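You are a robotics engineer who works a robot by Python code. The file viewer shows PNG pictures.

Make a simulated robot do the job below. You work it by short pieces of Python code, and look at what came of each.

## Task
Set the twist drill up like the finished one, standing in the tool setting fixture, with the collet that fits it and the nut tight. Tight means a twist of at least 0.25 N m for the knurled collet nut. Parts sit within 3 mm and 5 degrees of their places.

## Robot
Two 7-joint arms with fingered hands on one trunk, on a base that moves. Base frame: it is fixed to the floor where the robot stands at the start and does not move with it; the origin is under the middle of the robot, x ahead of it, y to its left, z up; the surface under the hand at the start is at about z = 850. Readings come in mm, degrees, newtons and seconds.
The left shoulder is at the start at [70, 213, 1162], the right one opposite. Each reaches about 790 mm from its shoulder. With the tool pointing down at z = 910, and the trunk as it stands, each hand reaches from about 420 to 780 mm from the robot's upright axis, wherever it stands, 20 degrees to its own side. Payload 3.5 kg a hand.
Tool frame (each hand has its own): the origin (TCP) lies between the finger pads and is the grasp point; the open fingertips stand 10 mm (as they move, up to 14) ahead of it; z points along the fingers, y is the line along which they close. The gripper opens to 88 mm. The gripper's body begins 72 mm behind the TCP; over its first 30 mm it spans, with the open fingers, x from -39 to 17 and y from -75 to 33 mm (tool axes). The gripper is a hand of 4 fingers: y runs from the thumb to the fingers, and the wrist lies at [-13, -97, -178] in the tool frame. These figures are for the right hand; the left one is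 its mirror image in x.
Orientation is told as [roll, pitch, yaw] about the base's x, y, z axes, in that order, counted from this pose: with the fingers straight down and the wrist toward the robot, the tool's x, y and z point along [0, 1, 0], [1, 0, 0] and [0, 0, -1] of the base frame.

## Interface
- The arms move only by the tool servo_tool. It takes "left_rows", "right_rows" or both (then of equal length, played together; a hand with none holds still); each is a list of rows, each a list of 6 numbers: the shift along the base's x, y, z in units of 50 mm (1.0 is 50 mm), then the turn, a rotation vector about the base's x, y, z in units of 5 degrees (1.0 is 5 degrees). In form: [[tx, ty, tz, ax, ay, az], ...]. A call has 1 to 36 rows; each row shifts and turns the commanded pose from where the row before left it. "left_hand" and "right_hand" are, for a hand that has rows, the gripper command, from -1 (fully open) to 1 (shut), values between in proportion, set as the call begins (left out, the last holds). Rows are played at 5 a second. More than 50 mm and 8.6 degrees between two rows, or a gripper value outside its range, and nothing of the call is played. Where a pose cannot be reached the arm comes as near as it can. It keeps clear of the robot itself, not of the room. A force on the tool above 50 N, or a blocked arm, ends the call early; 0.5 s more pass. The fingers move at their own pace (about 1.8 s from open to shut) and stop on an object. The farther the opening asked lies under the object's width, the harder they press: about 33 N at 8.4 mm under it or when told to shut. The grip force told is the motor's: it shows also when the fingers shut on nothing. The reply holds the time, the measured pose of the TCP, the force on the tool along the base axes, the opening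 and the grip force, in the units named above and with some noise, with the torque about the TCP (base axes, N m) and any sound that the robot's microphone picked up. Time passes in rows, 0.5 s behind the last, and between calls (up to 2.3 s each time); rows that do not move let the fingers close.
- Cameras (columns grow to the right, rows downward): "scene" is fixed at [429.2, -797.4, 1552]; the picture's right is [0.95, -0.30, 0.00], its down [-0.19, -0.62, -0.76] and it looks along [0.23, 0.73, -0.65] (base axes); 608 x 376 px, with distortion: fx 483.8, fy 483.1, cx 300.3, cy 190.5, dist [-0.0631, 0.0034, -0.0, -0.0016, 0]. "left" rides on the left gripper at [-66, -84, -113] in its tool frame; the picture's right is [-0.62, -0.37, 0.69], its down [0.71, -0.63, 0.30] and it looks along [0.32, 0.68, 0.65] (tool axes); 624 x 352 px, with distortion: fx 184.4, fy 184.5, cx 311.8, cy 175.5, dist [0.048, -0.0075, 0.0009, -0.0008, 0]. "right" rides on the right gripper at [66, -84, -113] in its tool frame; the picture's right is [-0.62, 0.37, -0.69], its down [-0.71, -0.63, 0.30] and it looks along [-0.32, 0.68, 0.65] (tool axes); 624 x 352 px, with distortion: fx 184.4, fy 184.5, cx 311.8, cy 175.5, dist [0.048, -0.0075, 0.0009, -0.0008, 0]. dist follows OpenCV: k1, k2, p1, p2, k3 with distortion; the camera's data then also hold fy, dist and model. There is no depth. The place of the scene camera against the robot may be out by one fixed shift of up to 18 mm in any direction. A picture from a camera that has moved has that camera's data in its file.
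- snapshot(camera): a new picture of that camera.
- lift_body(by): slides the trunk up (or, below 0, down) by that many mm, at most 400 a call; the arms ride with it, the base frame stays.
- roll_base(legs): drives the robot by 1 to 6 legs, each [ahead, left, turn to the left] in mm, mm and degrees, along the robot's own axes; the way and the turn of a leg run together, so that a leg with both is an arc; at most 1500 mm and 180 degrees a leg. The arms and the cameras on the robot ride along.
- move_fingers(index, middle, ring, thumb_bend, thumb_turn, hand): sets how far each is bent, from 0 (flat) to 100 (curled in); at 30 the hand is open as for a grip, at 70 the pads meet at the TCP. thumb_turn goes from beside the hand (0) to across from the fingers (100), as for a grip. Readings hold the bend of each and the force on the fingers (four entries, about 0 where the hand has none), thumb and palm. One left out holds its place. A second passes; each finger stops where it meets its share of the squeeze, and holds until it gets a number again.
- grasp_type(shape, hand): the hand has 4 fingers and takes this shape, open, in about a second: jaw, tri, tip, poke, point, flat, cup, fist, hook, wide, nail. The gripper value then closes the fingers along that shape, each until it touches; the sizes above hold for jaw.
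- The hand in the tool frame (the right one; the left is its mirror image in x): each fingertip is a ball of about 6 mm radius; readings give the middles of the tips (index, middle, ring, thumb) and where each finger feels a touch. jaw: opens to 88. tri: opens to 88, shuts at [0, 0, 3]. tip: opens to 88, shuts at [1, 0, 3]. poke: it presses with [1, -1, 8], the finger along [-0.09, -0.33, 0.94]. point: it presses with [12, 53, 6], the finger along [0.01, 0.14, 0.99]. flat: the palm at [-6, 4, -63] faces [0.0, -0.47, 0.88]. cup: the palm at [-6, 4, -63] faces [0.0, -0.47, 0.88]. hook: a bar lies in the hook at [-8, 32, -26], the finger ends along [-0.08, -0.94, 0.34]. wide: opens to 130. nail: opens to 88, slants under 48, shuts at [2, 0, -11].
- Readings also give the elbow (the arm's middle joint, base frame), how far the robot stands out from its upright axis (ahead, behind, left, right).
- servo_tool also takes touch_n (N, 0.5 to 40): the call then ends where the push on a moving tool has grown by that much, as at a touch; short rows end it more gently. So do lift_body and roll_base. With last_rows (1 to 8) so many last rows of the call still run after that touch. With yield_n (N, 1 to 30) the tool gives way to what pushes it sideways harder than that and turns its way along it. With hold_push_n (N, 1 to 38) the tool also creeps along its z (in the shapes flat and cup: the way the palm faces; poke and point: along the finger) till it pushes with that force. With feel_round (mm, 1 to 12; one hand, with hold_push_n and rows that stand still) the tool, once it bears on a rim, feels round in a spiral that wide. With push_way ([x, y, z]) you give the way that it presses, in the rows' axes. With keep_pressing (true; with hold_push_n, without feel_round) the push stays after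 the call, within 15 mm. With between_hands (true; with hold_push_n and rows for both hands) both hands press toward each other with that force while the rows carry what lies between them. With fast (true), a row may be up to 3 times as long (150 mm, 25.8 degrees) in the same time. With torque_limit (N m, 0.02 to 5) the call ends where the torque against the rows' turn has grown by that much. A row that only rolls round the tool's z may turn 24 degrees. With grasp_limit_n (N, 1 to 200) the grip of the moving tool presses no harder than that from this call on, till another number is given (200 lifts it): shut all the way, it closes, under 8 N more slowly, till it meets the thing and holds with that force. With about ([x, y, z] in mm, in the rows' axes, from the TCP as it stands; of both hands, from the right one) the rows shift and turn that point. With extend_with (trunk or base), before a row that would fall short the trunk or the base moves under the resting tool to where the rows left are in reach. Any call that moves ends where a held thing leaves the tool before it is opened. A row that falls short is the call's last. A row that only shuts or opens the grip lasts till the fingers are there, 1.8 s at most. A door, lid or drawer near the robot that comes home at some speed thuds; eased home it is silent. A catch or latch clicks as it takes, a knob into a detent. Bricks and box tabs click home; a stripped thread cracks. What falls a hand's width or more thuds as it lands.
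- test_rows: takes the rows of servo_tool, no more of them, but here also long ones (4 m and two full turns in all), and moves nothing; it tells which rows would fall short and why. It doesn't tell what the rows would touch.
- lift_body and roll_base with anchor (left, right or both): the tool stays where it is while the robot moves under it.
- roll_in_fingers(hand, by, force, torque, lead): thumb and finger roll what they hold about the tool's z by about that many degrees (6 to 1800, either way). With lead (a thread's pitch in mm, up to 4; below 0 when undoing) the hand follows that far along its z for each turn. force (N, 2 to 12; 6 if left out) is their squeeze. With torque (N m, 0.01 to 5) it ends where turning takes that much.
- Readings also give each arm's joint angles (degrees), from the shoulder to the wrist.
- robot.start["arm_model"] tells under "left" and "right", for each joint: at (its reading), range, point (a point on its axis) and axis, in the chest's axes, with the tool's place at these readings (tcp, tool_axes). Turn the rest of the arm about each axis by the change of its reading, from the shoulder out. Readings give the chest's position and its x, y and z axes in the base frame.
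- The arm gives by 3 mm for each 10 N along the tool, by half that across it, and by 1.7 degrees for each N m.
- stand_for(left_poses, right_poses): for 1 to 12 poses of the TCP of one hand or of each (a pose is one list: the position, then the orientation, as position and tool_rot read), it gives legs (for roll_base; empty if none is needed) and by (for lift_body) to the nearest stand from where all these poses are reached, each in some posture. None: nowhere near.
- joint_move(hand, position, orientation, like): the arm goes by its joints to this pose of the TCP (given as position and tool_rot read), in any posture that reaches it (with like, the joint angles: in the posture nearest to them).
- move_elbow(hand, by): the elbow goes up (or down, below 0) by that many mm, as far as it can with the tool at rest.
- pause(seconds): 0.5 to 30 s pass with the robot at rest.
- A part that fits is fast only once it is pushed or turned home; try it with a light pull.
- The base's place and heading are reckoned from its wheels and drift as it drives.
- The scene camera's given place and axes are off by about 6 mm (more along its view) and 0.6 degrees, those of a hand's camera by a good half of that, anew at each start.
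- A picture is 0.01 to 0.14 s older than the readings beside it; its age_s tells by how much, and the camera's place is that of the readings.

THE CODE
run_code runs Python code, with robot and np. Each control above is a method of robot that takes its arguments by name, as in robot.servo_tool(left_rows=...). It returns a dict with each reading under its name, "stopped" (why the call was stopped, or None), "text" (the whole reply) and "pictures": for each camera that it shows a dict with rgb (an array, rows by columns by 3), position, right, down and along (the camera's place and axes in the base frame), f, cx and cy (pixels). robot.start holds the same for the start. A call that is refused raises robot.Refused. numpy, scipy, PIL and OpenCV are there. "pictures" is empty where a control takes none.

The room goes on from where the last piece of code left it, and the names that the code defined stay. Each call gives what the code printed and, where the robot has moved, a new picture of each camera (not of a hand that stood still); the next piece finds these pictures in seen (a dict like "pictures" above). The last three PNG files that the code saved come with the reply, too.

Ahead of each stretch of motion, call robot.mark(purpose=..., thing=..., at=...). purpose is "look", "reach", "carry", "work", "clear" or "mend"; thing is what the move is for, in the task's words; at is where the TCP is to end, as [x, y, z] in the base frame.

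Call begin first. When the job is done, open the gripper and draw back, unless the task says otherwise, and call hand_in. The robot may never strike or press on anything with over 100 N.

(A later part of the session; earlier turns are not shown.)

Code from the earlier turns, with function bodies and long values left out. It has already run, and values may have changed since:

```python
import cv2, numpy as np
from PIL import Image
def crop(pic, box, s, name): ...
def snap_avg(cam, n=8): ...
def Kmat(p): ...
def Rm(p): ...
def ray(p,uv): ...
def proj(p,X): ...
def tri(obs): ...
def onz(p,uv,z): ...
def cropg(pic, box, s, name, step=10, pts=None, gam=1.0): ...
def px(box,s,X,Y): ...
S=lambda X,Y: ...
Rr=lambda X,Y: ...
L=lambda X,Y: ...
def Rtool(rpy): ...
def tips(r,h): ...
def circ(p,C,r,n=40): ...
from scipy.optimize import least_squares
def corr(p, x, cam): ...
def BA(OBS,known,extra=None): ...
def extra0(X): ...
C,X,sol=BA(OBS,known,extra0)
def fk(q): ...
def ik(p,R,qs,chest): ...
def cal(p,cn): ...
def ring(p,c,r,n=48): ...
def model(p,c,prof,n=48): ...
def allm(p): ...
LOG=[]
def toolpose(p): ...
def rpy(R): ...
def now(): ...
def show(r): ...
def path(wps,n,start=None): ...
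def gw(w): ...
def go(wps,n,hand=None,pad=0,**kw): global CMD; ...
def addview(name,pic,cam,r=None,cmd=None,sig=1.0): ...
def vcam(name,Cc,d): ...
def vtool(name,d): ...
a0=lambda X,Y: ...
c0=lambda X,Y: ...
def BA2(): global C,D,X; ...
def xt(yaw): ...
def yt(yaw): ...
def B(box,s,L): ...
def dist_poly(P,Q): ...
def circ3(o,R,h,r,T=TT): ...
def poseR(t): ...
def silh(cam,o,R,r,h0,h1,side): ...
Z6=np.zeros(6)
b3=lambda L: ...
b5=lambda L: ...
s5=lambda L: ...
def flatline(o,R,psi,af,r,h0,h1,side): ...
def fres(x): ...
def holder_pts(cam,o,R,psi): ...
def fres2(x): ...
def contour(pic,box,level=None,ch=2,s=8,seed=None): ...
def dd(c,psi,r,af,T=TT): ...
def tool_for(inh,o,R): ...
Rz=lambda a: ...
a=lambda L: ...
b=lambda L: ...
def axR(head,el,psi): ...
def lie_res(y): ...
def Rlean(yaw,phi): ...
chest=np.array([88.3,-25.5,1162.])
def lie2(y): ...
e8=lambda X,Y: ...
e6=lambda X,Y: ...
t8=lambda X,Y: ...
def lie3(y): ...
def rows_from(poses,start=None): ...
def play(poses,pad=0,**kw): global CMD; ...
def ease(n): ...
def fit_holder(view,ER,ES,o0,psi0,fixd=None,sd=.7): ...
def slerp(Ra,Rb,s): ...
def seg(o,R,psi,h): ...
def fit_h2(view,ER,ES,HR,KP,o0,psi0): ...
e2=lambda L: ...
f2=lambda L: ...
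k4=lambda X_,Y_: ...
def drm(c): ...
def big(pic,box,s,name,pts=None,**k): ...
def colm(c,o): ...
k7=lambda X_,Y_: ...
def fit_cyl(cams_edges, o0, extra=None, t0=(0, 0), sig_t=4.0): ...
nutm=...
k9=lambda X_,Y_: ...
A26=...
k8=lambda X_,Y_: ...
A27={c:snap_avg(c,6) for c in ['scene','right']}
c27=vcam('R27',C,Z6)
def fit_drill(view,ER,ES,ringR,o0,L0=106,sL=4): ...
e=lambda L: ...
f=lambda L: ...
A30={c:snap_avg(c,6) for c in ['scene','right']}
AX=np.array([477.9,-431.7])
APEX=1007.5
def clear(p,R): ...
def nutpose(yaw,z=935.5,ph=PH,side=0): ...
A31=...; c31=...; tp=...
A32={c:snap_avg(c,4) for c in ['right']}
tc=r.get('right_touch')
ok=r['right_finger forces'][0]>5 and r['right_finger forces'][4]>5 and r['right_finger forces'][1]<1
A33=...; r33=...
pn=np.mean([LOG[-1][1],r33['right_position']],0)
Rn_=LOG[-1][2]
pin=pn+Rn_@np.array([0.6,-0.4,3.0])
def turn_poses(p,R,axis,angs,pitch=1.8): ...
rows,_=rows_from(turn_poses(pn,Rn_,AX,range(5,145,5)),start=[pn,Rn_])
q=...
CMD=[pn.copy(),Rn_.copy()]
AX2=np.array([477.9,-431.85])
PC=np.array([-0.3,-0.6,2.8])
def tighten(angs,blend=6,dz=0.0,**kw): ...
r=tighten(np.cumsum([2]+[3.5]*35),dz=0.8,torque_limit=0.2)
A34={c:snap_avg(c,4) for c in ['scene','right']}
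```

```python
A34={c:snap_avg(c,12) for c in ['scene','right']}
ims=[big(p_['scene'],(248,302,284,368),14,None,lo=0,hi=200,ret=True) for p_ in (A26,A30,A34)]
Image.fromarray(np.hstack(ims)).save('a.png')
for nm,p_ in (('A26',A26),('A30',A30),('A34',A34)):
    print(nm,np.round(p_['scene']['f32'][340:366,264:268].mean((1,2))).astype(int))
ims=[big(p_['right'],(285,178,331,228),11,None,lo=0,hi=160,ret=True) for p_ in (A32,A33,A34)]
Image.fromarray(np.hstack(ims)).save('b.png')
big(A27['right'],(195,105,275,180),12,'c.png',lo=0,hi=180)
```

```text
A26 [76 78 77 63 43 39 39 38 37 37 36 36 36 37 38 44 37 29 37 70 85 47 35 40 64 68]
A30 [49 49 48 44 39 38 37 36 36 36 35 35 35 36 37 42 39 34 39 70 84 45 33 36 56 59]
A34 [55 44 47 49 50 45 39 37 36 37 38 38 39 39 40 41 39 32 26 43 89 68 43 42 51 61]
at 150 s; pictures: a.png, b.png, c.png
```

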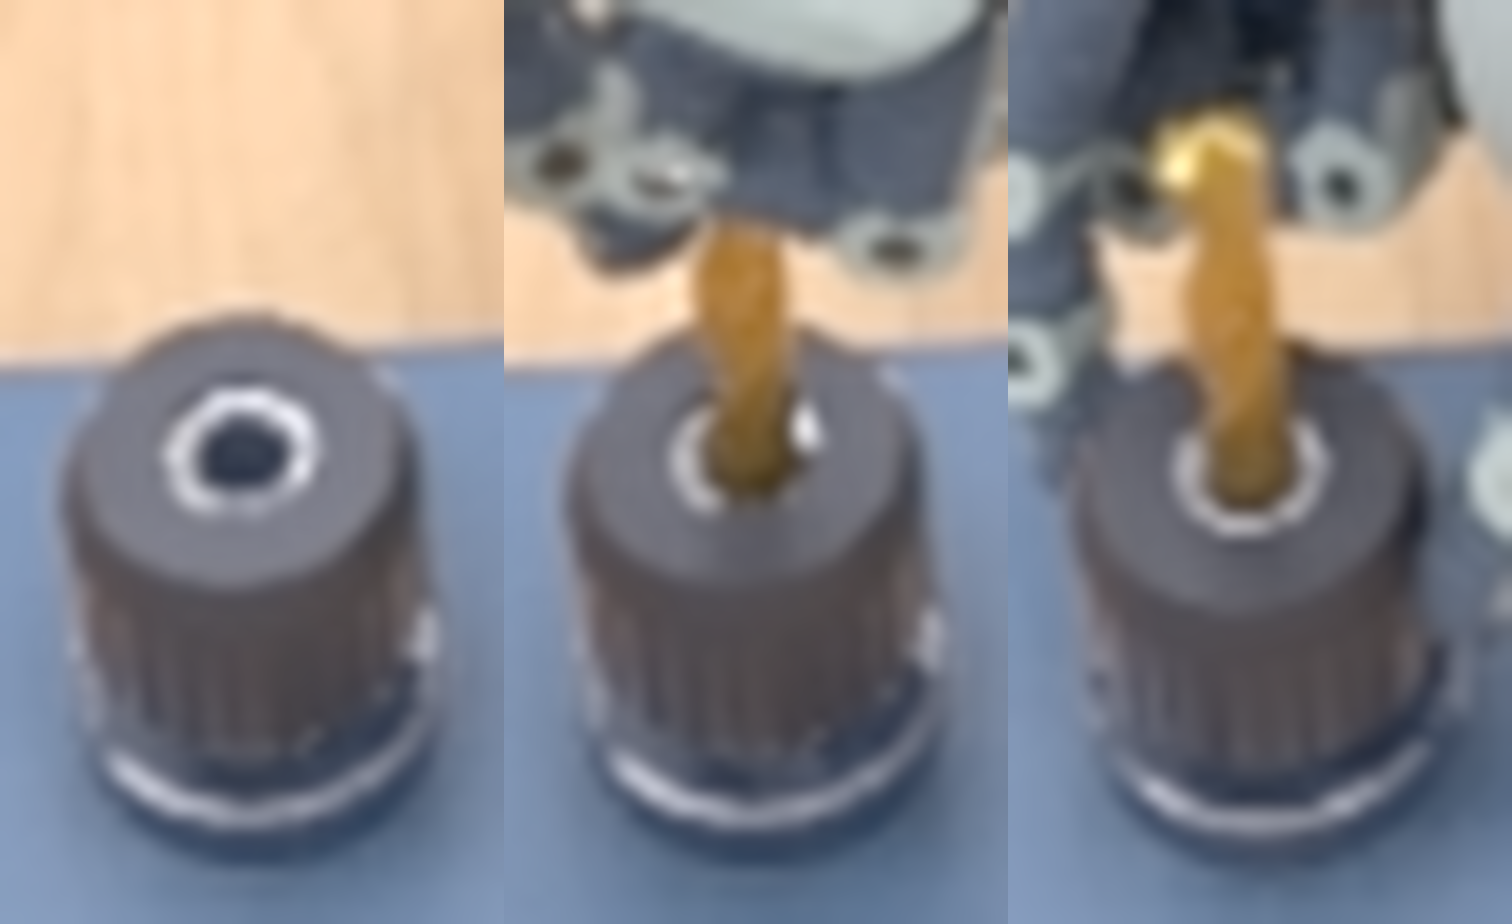

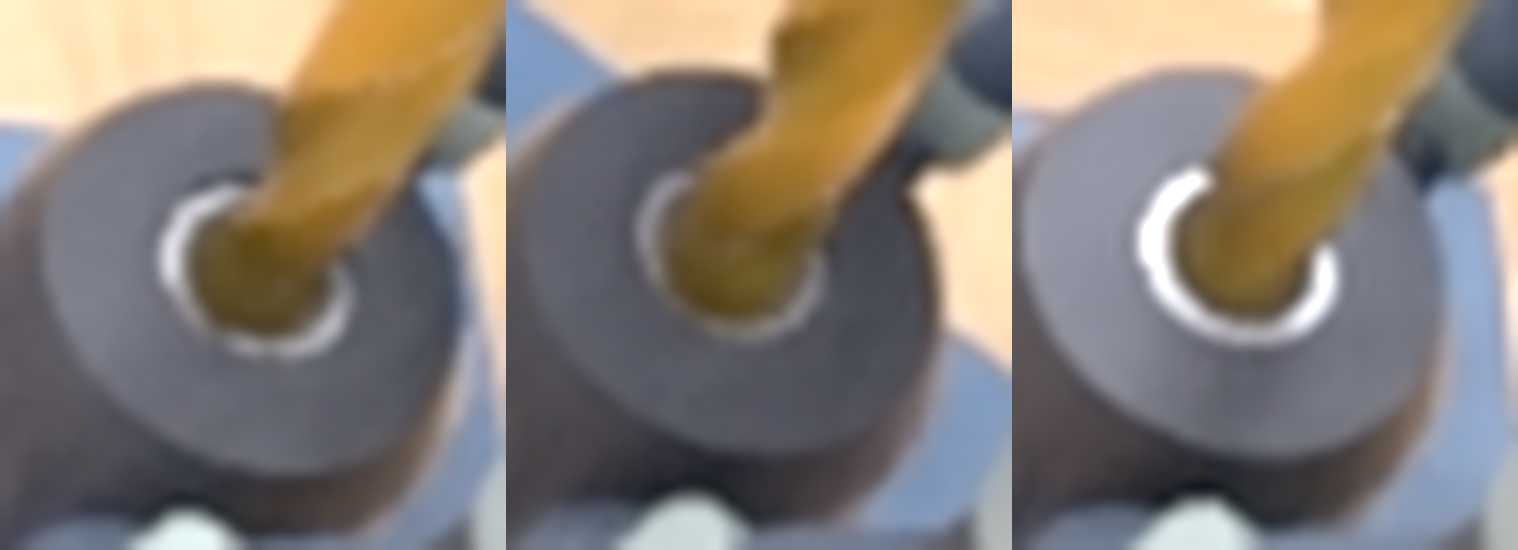

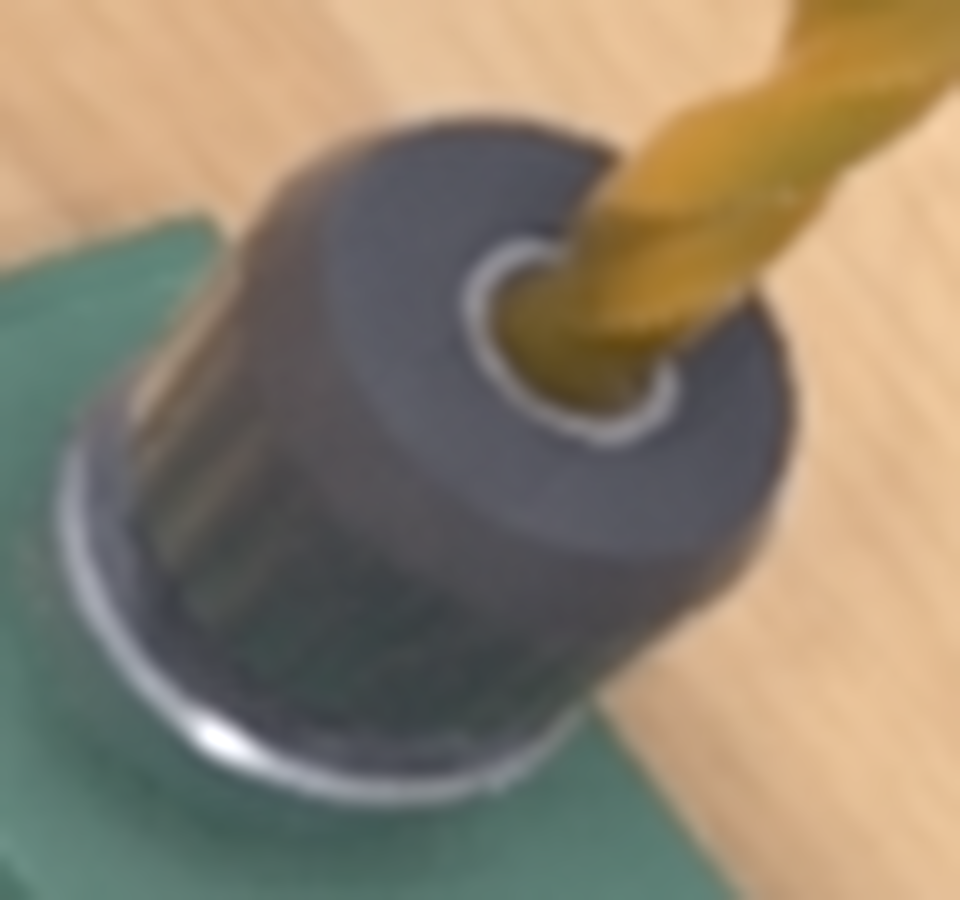

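```python
robot.mark(purpose="work",thing="collet nut",at=[477,-432,938])
r=robot.servo_tool(right_rows=[[0]*6]*1,right_hand=gw(50)); show(r)
A35={c:snap_avg(c,4) for c in ['right']}; r35=r
def nut_in_tool(pic,box=(285,180,330,228),show_=None):
    x0,y0,x1,y1=box; im=pic['f32'][y0:y1,x0:x1]
    return im
big(A35['right'],(270,170,350,250),11,'a.png',hi=200)
addview('R35',A35['right'],'right',r35,None,sig=1.); c35=vcam('R35',C,Z6); tp,tR=vtool('R35',Z6); print(tp,CMD[0])
big(A35['right'],(235,120,385,270),7,'b.png',hi=220,pts=np.vstack([nutm(c35,np.r_[AX2,946.5]),ring(c35,np.r_[AX2,910.5],19.3),proj(c35,np.r_[AX2,APEX])]))
```

```text
t 151.6 stop None | cam-tcp [ 481.33 -430.54  936.83] [ 26.89  -0.11 141.36] | read [479.4, -429.8, 937.3] [26.8, -0.2, 141.2]
 F [0.1, 0.6, 0.2] T [0.03, 0.01, 0.0] w 50.2 grip 0.1 ff [0.0, 0.0, 0.0, 0.0, 0.1, 0.0]
 tips [[0.1, 30.4, 3.0], [-7.6, -2.2, -38.8], [-20.6, -5.4, -47.5], [0.1, -32.4, 2.2]] q [114.7, 11.3, -9.2, 69.6, 56.7, -87.9, 156.3]
 >> right_mean force: [0.58, 1.33, 0.15]
 >> right joints allow a turn about the tool's z of: [30.0, -80.0]
[ 480.37 -430.17  937.06] [ 478.06 -430.72  936.91]
at 152 s; pictures: scene, right, a.png, b.png
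```

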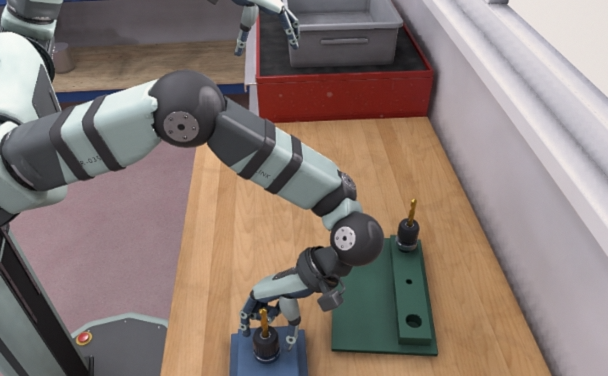

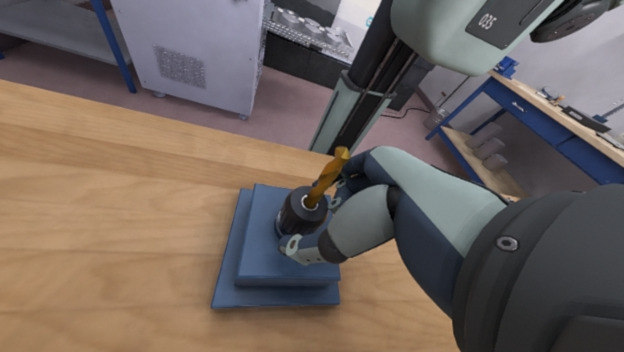

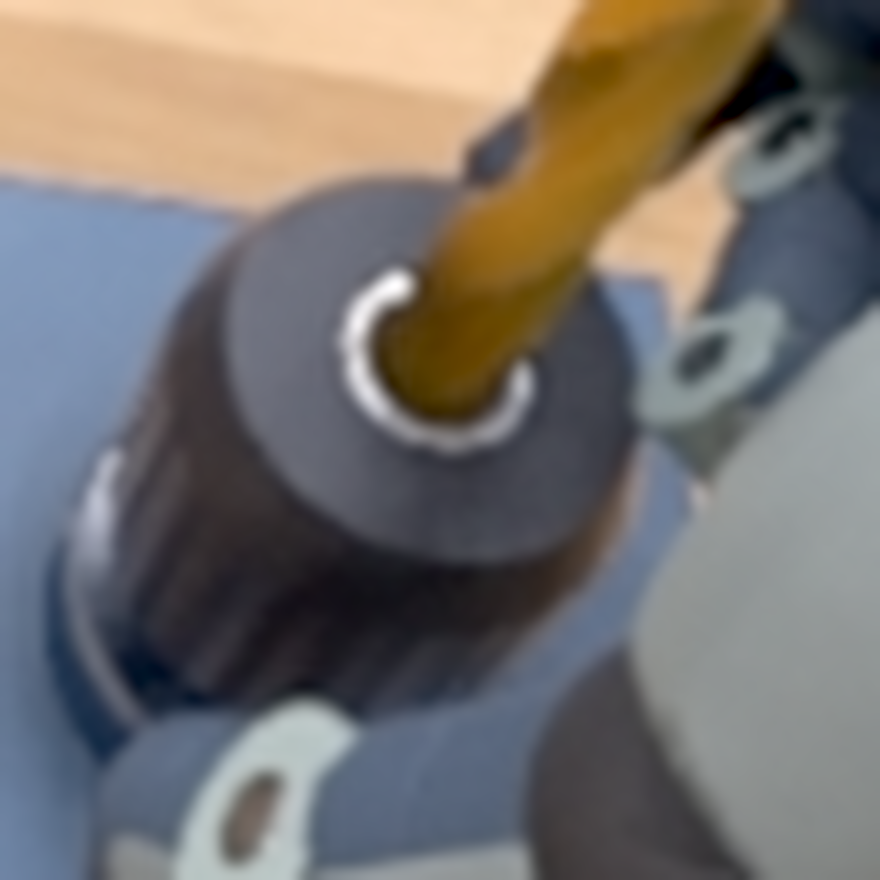

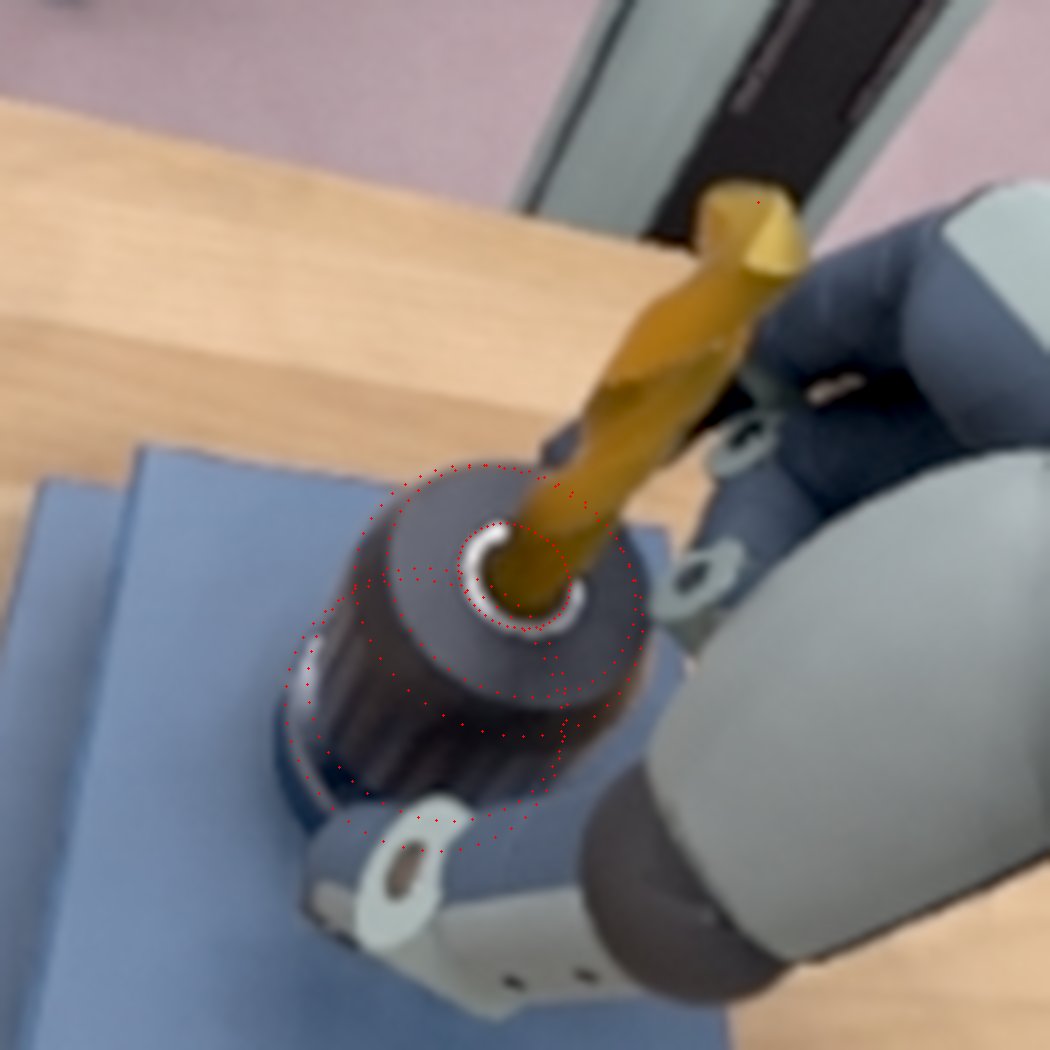

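```python
ringc=onz(c35,px((235,120),7,523,579),946.3); ring31=onz(c31,px((235,120),7,514,580),947.0)
p31,R31_=vtool('R31',Z6)
print(ringc,ring31, tR.T@(np.r_[ringc[:2],tp[2]-2.6]-tp), R31_.T@(np.r_[ring31[:2],p31[2]-2.6]-p31))
CMD=[tp.copy(),tR.copy()]; AX2=ringc[:2].copy()
steps=np.array([2.5,5,7.5]+[8.3]*12+[7.5,5,2.5]); print(steps.sum())
p,R=CMD; c0=p+R@PC; poses=[]
for i,a_ in enumerate(np.cumsum(steps)):
    s_=min(1,(i+1)/6); Ri=Rz(a_)@R; c=np.r_[c0[:2]+(AX2-c0[:2])*s_,c0[2]]; poses.append((c-Ri@PC,Ri))
rows,_=rows_from(poses); t=robot.test_rows(right_rows=rows); print(t['text'])
if 'every row is in reach' in t['text']:
    r=play(poses); r36=r
    A36={c:snap_avg(c,4) for c in ['scene','right']}
    addview('R36',A36['right'],'right',r36,CMD[0],sig=1.); c36=vcam('R36',C,Z6)
    big(A36['right'],(235,120,385,270),7,'b.png',hi=220,pts=np.vstack([nutm(c36,np.r_[AX2,946.5]),ring(c36,np.r_[AX2,910.5],19.3),proj(c36,np.r_[AX2,APEX])]))
```

```text
[ 478.48 -430.84  946.3 ] [ 478.28 -431.13  947.  ] [0.34 1.05 3.09] [1.08 0.69 3.47]
129.60000000000002
every row is in reach
right fingertips at the last pose, as now bent (base frame): [[478.0, -462.0, 934.0], [451.0, -428.0, 969.0], [436.0, -425.0, 969.0], [477.0, -399.0, 935.0]]
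t 155.7 stop None | cam-tcp [ 475.61 -431.54  938.12] [ 26.74  -0.02 -89.39] | read [475.8, -432.4, 937.9] [26.9, 0.0, -89.5]
 F [-0.2, 0.3, 0.3] T [-0.01, 0.0, 0.02] w 49.7 grip 0.1 ff [0.0, 0.1, 0.1, 0.0, 0.1, 0.0]
 tips [[0.1, 30.4, 3.0], [-7.9, -2.7, -38.7], [-20.6, -5.4, -47.5], [0.1, -32.4, 2.2]] q [142.0, 9.4, -10.0, 139.7, 35.6, 28.8, 93.6]
 >> right joints allow a turn about the tool's z of: [150.0, -30.0]
at 156 s; pictures: scene, right, b.png
```

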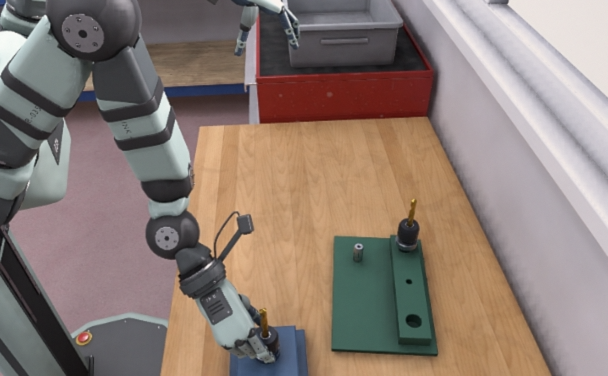

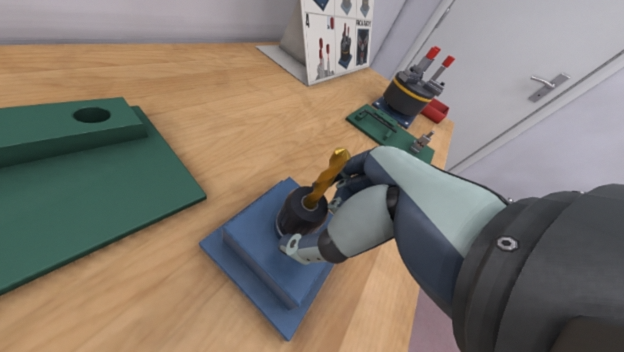

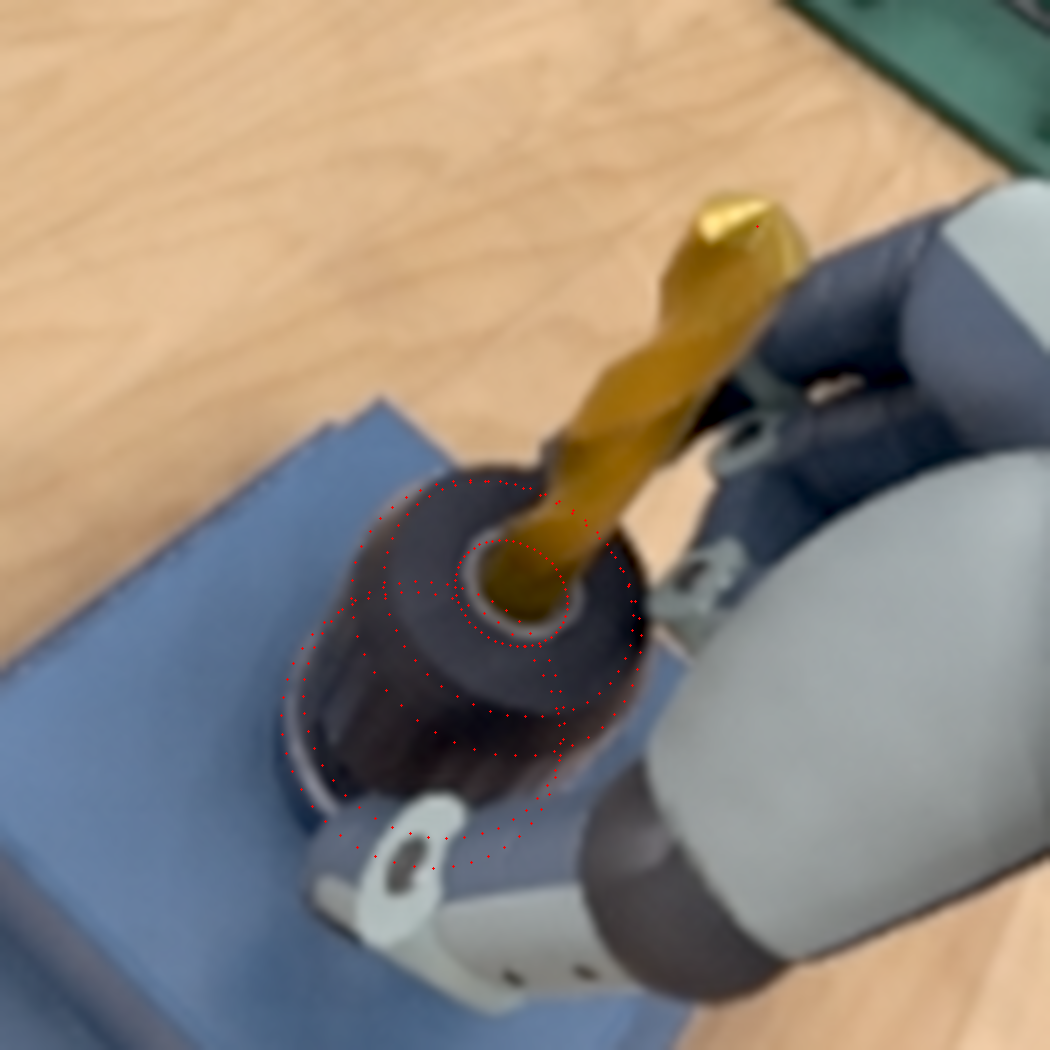

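```python
r=robot.servo_tool(right_rows=[[0]*6]*5,right_hand=1,grasp_limit_n=18); show(r)
PC=np.array([0.1,0.3,2.9]); AX2=(CMD[0]+CMD[1]@PC)[:2]
if r['right_finger forces'][0]>5 and r['right_finger forces'][4]>5 and r['right_finger forces'][1]<1:
    r=tighten(np.cumsum([1.5]+[2.5]*35),torque_limit=0.22); r37=r
    A37={c:snap_avg(c,4) for c in ['scene','right']}
    big(A37['right'],(235,120,385,270),6,'b.png',hi=220)
```

```text
t 157.9 stop None | cam-tcp [ 475.62 -431.44  938.03] [ 26.75  -0.03 -89.45] | read [475.7, -432.3, 937.8] [26.9, 0.0, -89.6]
 F [-0.2, -0.6, 0.0] T [0.0, 0.0, -0.01] w 29.0 grip 17.5 ff [16.7, 0.0, 0.0, 0.0, 15.7, 0.0]
 tips [[-1.0, 21.2, 3.3], [-7.7, -2.8, -47.8], [-21.3, -3.9, -53.4], [-0.2, -23.3, 1.7]] q [142.0, 9.3, -10.0, 139.8, 35.7, 28.8, 93.9]
 >> right_mean force: [0.12, -0.29, 0.23]
 >> right_touch: [[-0.9, 17.7, 2.3], -, -, [1.6, -18.6, 2.9]]
 >> right joints allow a turn about the tool's z of: [150.0, -30.0]
t 165.4 stop None | cam-tcp [ 479.2  -429.62  937.65] [  26.75   -0.11 -177.83] | read [477.3, -429.0, 937.7] [26.7, -0.1, -178.0]
 F [-2.3, -0.1, 1.9] T [-0.03, -0.05, 0.07] w 28.3 grip 18.1 ff [17.7, 0.0, 0.1, 0.1, 16.5, 0.1]
 tips [[-1.0, 21.2, 3.3], [-7.7, -2.9, -49.0], [-21.3, -3.9, -55.2], [-0.7, -22.5, 2.4]] q [124.3, 5.0, -2.2, 92.9, 54.6, -56.7, 141.6]
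 >> right_touch: [[-0.7, 17.6, 3.0], -, -, [-0.5, -18.3, 2.7]]
 >> right joints allow a turn about the tool's z of: [50.0, -80.0]
at 165 s; pictures: scene, right, b.png
```

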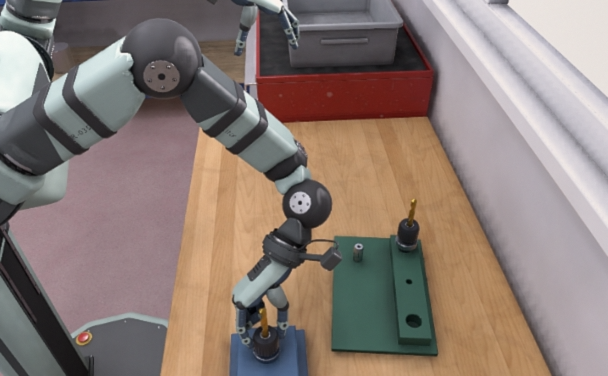

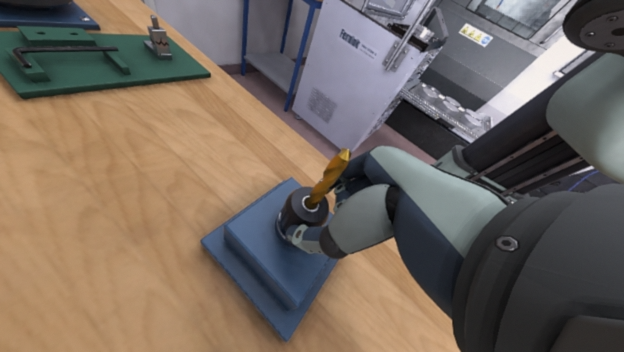

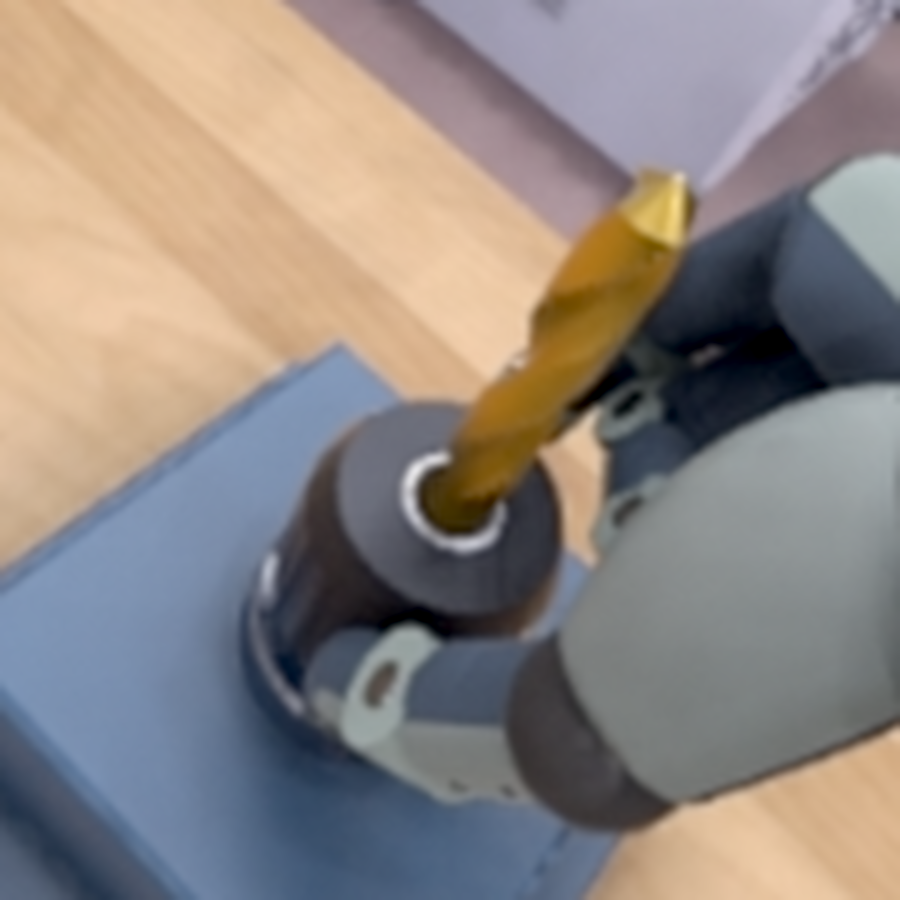

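```python
r=tighten(np.cumsum([1.5]*30),torque_limit=0.28,pad=3); r38=r
A38={c:snap_avg(c,4) for c in ['scene','right']}
big(A38['right'],(235,120,385,270),6,'b.png',hi=220)
```

```text
t 172.2 stop None | cam-tcp [ 478.88 -430.29  936.44] [ 26.67  -0.5  136.89] | read [478.9, -429.7, 936.5] [26.7, -0.5, 136.8]
 F [1.6, 0.0, -0.1] T [0.0, 0.03, 0.01] w 27.6 grip 17.9 ff [16.5, 0.1, 0.1, 0.0, 17.7, 0.0]
 tips [[-1.0, 21.2, 3.3], [-7.7, -2.2, -49.7], [-21.3, -3.9, -55.2], [1.1, -22.4, 2.3]] q [112.3, 12.3, -9.3, 65.8, 62.0, -91.4, 153.2]
 >> right_mean force: [1.71, -0.3, -0.08]
 >> right_touch: [[-1.1, 17.8, 2.5], -, -, [1.1, -18.2, 2.9]]
 >> right joints allow a turn about the tool's z of: [20.0, -80.0]
at 172 s; pictures: scene, right, b.png
```

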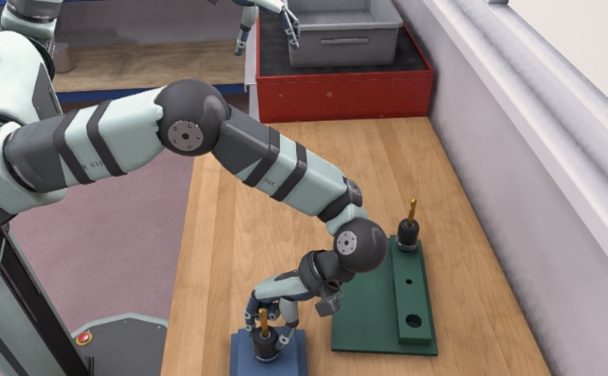

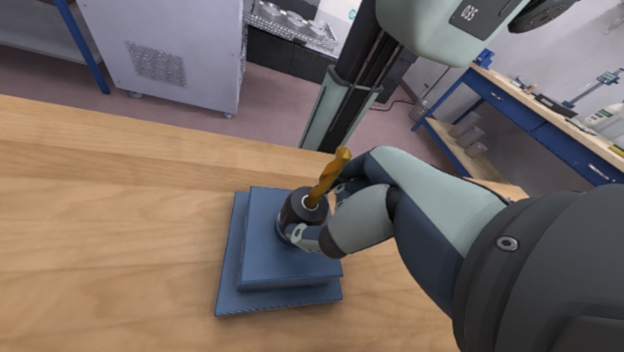

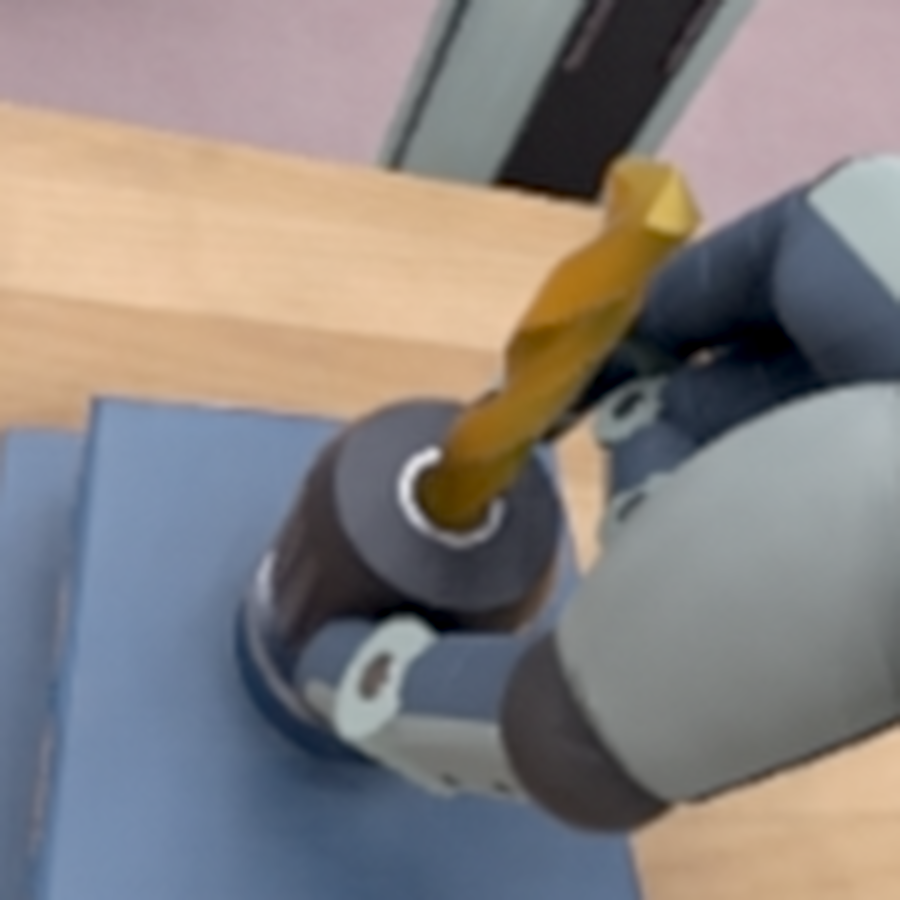

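```python
r=robot.servo_tool(right_rows=[[0]*6]*1,right_hand=gw(50)); show(r); r39=r
A39={c:snap_avg(c,10) for c in ['scene','right']}
addview('R39',A39['right'],'right',r39,None,sig=1.); c39=vcam('R39',C,Z6)
ims=[big(p_['right'],(270,180,334,242),11,None,lo=10,hi=150,ret=True) for p_ in (A31,A35,A36,A39)]
Image.fromarray(np.vstack([np.hstack(ims[:2]),np.hstack(ims[2:])])).save('a.png')
ims=[big(p_['scene'],(248,322,284,368),16,None,lo=10,hi=150,ret=True) for p_ in (A26,A39)]
Image.fromarray(np.hstack(ims)).save('b.png')
for nm,p_ in (('A26',A26),('A39',A39)):
    print(nm,np.round(p_['scene']['f32'][340:366,264:268].mean((1,2))).astype(int))
```

```text
t 173.9 stop None | cam-tcp [ 478.58 -430.14  936.53] [ 26.67  -0.43 136.83] | read [478.5, -429.6, 936.6] [26.7, -0.4, 136.7]
 F [-0.6, -0.1, 0.1] T [-0.03, 0.03, 0.02] w 52.5 grip 0.1 ff [0.0, 0.0, 0.1, 0.0, 0.0, 0.1]
 tips [[-0.2, 29.8, 4.3], [-7.8, -3.1, -40.2], [-20.6, -6.9, -46.8], [0.6, -31.9, 3.1]] q [112.4, 12.3, -9.2, 65.8, 62.1, -91.3, 153.2]
 >> right_mean force: [0.5, 0.0, -0.23]
 >> right joints allow a turn about the tool's z of: [20.0, -80.0]
A26 [76 78 77 63 43 39 39 38 37 37 36 36 36 37 38 44 37 29 37 70 85 47 35 40 64 68]
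A39 [44 47 48 48 43 40 39 38 36 36 35 34 34 33 33 34 36 27 33 67 84 47 35 39 61 65]
at 174 s; pictures: scene, right, a.png, b.png
```

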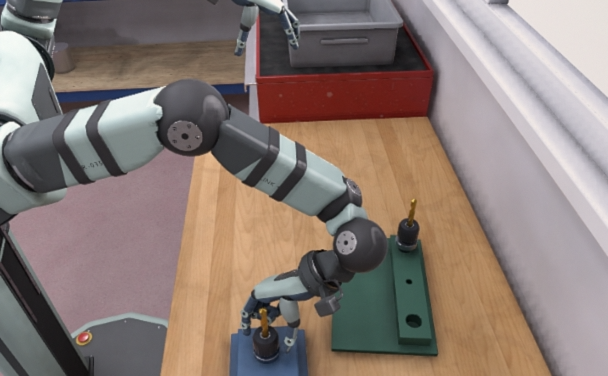

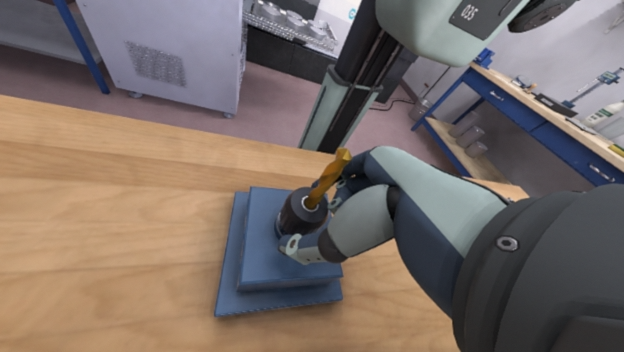

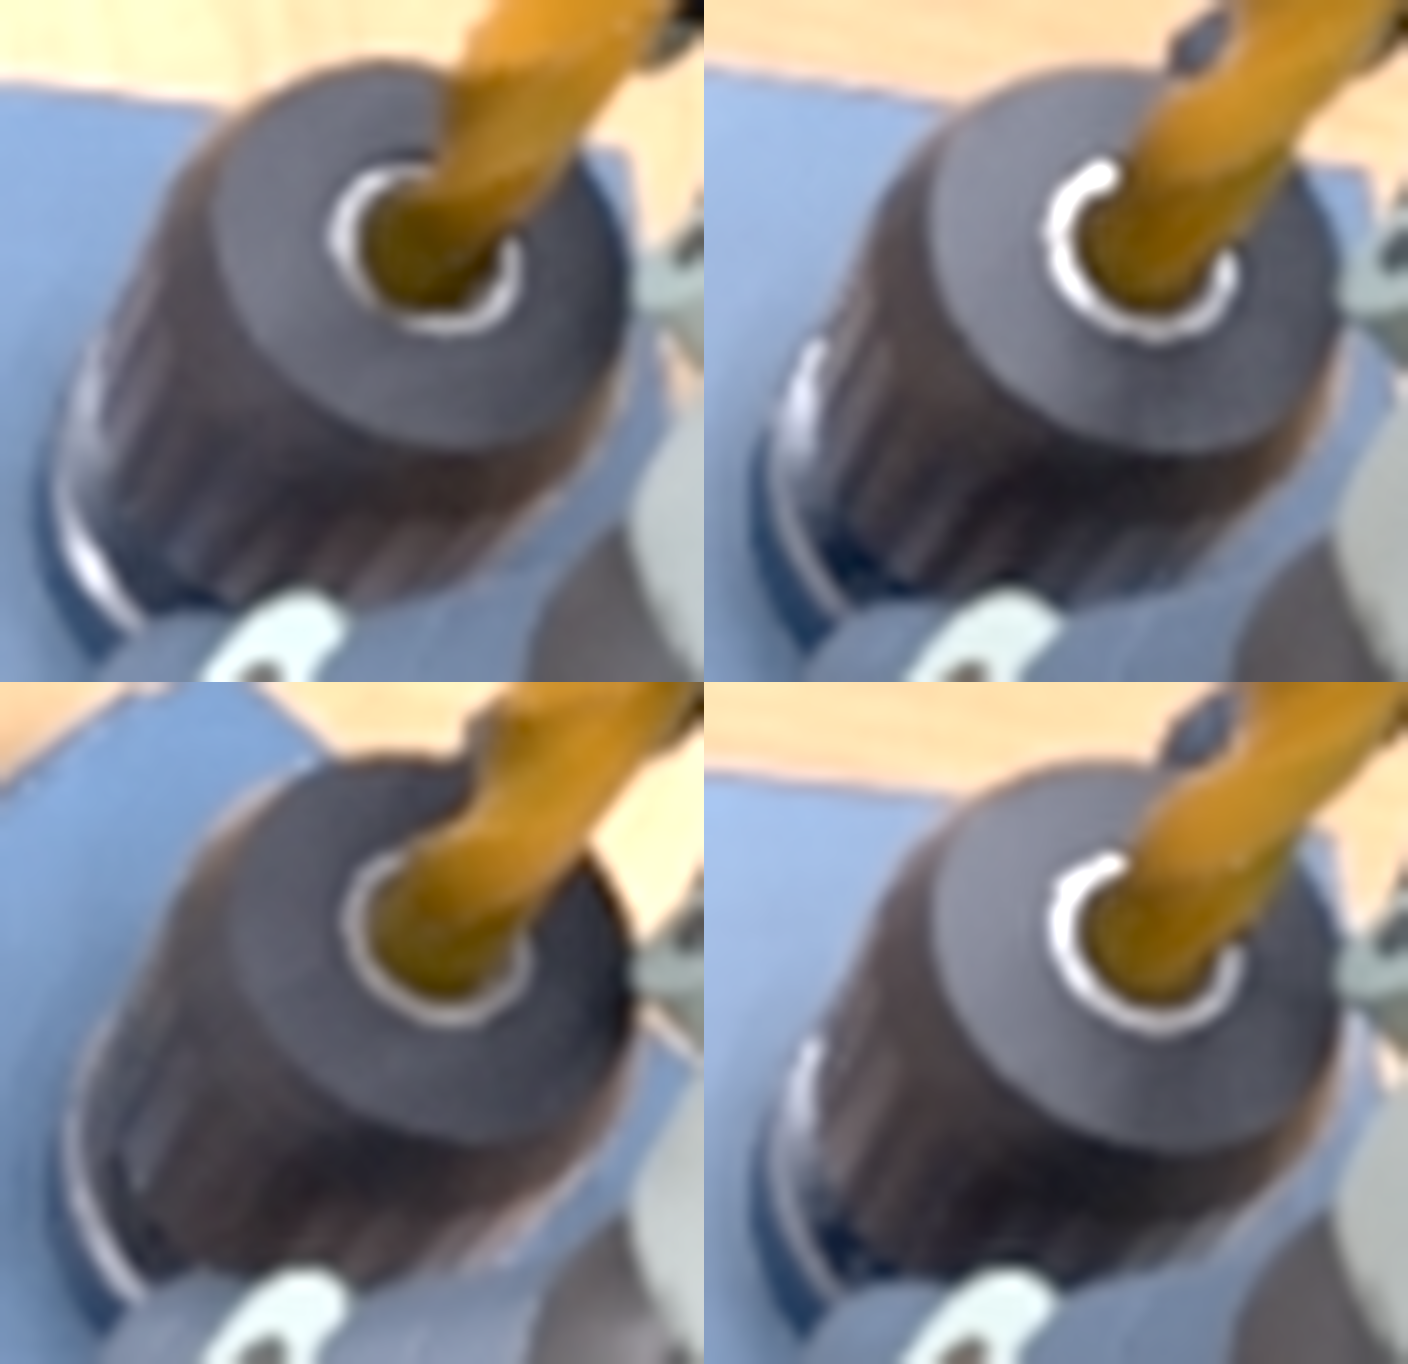

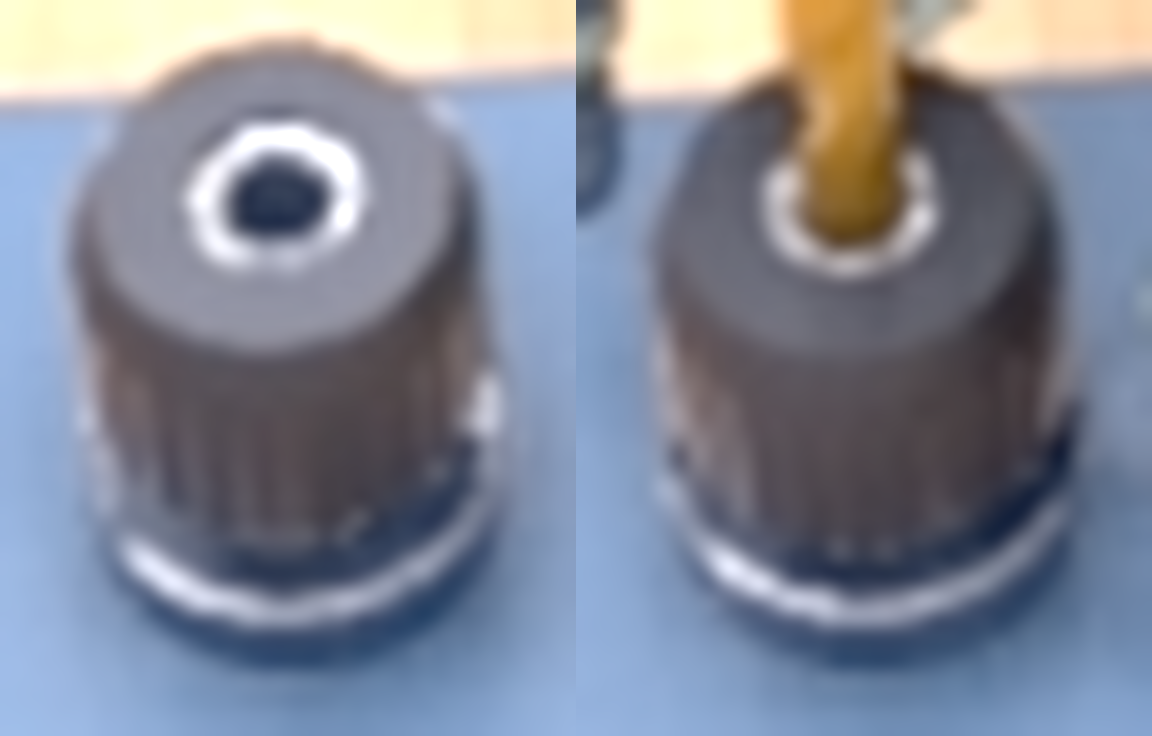

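```python
def nut_h(cam,top,fl,xy0,zf):
    def res(y): return np.r_[dist_poly(top,proj(cam,circ3(np.r_[y[:2],zf+y[2]],np.eye(3),0,y[3])))/.3,dist_poly(fl,proj(cam,circ3(np.r_[y[:2],zf],np.eye(3),0,19.2)))/.3,(y[3]-15.2)/.3]
    s=least_squares(res,np.r_[xy0,36.5,15.2]); sd=np.sqrt(np.diag(np.linalg.inv(s.jac.T@s.jac))); return np.round(s.x,2),np.round(sd[2],2),round(s.cost,1)
e=lambda L:B((270,180),11,L); f=lambda L:B((195,105),12,L)
print('ours now',nut_h(c39,e([(231,218),(241,148),(241,308),(296,388),(386,448),(486,468),(576,438),(396,80)]),e([(71,478),(86,548),(121,608)]),AX,910.5))
print('ours R35',nut_h(c35,e([(226,210),(240,140),(240,300),(296,378),(386,436),(486,453),(576,420),(396,66)]),e([(71,470),(88,545),(125,600)]),AX,910.5))
print('ours R31',nut_h(c31,e([(213,210),(228,135),(228,305),(285,380),(375,435),(470,451),(560,420),(390,58)]),e([(62,490),(85,565),(125,618)]),AX,910.5))
print('finished R27',nut_h(c27,f([(325,250),(345,350),(400,450),(500,520),(620,552),(740,530),(480,118)]),f([(70,500),(90,600),(150,690),(215,740),(300,780),(400,793),(500,775)]),X['finnut'][:2],905))
g=lambda L:B((298,105),8,L)
print('finished R15',nut_h(c15,g([(440,250),(443,180),(448,330),(470,125),(500,250),(490,350)]),g([(128,260),(132,190),(135,340),(160,400)]),X['finnut'][:2],905))
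```

```text
ours now (array([ 478.11, -431.37,   36.83,   15.74]), np.float64(0.41), np.float64(7.2))
ours R35 (array([ 478.96, -431.58,   37.29,   15.75]), np.float64(0.4), np.float64(3.8))
ours R31 (array([ 477.72, -431.29,   38.28,   15.93]), np.float64(0.39), np.float64(5.0))
finished R27 (array([ 778.03, -290.2 ,   37.59,   15.59]), np.float64(0.28), np.float64(4.6))
finished R15 (array([ 778.19, -288.89,   37.5 ,   14.99]), np.float64(0.15), np.float64(2.0))
at 174 s; pictures: none, as the robot has not moved
```

```python
tp,tR=vtool('R39',Z6); CMD=[tp.copy(),tR.copy()]
ringc=onz(c39,px((270,180),11,446,258),946.3); print(ringc,tR.T@(np.r_[ringc[:2],tp[2]-2.6]-tp))
AX2=ringc[:2].copy(); PC=np.array([0.2,0.0,2.9])
steps=np.array([2.5,5,7.5]+[8.3]*18+[7.5,5,2.5]); print(steps.sum())
p,R=CMD; c0=p+R@PC; poses=[]
for i,a_ in enumerate(np.cumsum(steps)):
    s_=min(1,(i+1)/6); Ri=Rz(a_)@R; c=np.r_[c0[:2]+(AX2-c0[:2])*s_,c0[2]]; poses.append((c-Ri@PC,Ri))
rows,_=rows_from(poses); t=robot.test_rows(right_rows=rows); print(t['text'])
if 'every row is in reach' in t['text']:
    robot.mark(purpose="work",thing="collet nut",at=poses[-1][0].round().tolist())
    r=play(poses); r40=r
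    A40={c:snap_avg(c,4) for c in ['scene','right']}
    addview('R40',A40['right'],'right',r40,CMD[0],sig=1.); c40=vcam('R40',C,Z6)
    big(A40['right'],(270,180,334,242),11,'b.png',lo=10,hi=150)
```

```text
[ 477.61 -430.24  946.3 ] [-0.36  0.4   2.73]
179.4
every row is in reach
right fingertips at the last pose, as now bent (base frame): [[499.0, -451.0, 933.0], [457.0, -447.0, 970.0], [444.0, -456.0, 969.0], [455.0, -408.0, 935.0]]
t 179.0 stop None | cam-tcp [ 476.76 -431.25  936.82] [ 26.53  -0.21 -43.69] | read [475.7, -431.7, 937.0] [26.5, -0.2, -43.9]
 F [0.0, 0.6, 0.4] T [0.0, -0.04, 0.0] w 52.5 grip 0.1 ff [0.0, 0.0, 0.1, 0.0, 0.1, 0.1]
 tips [[-0.2, 30.9, 3.7], [-7.8, -3.1, -40.2], [-20.6, -6.9, -46.8], [0.6, -31.9, 3.1]] q [164.5, 39.1, -43.3, 135.7, -17.1, 27.4, -9.4]
 >> right joints allow a turn about the tool's z of: [210.0, -210.0]
at 179 s; pictures: scene, right, b.png
```

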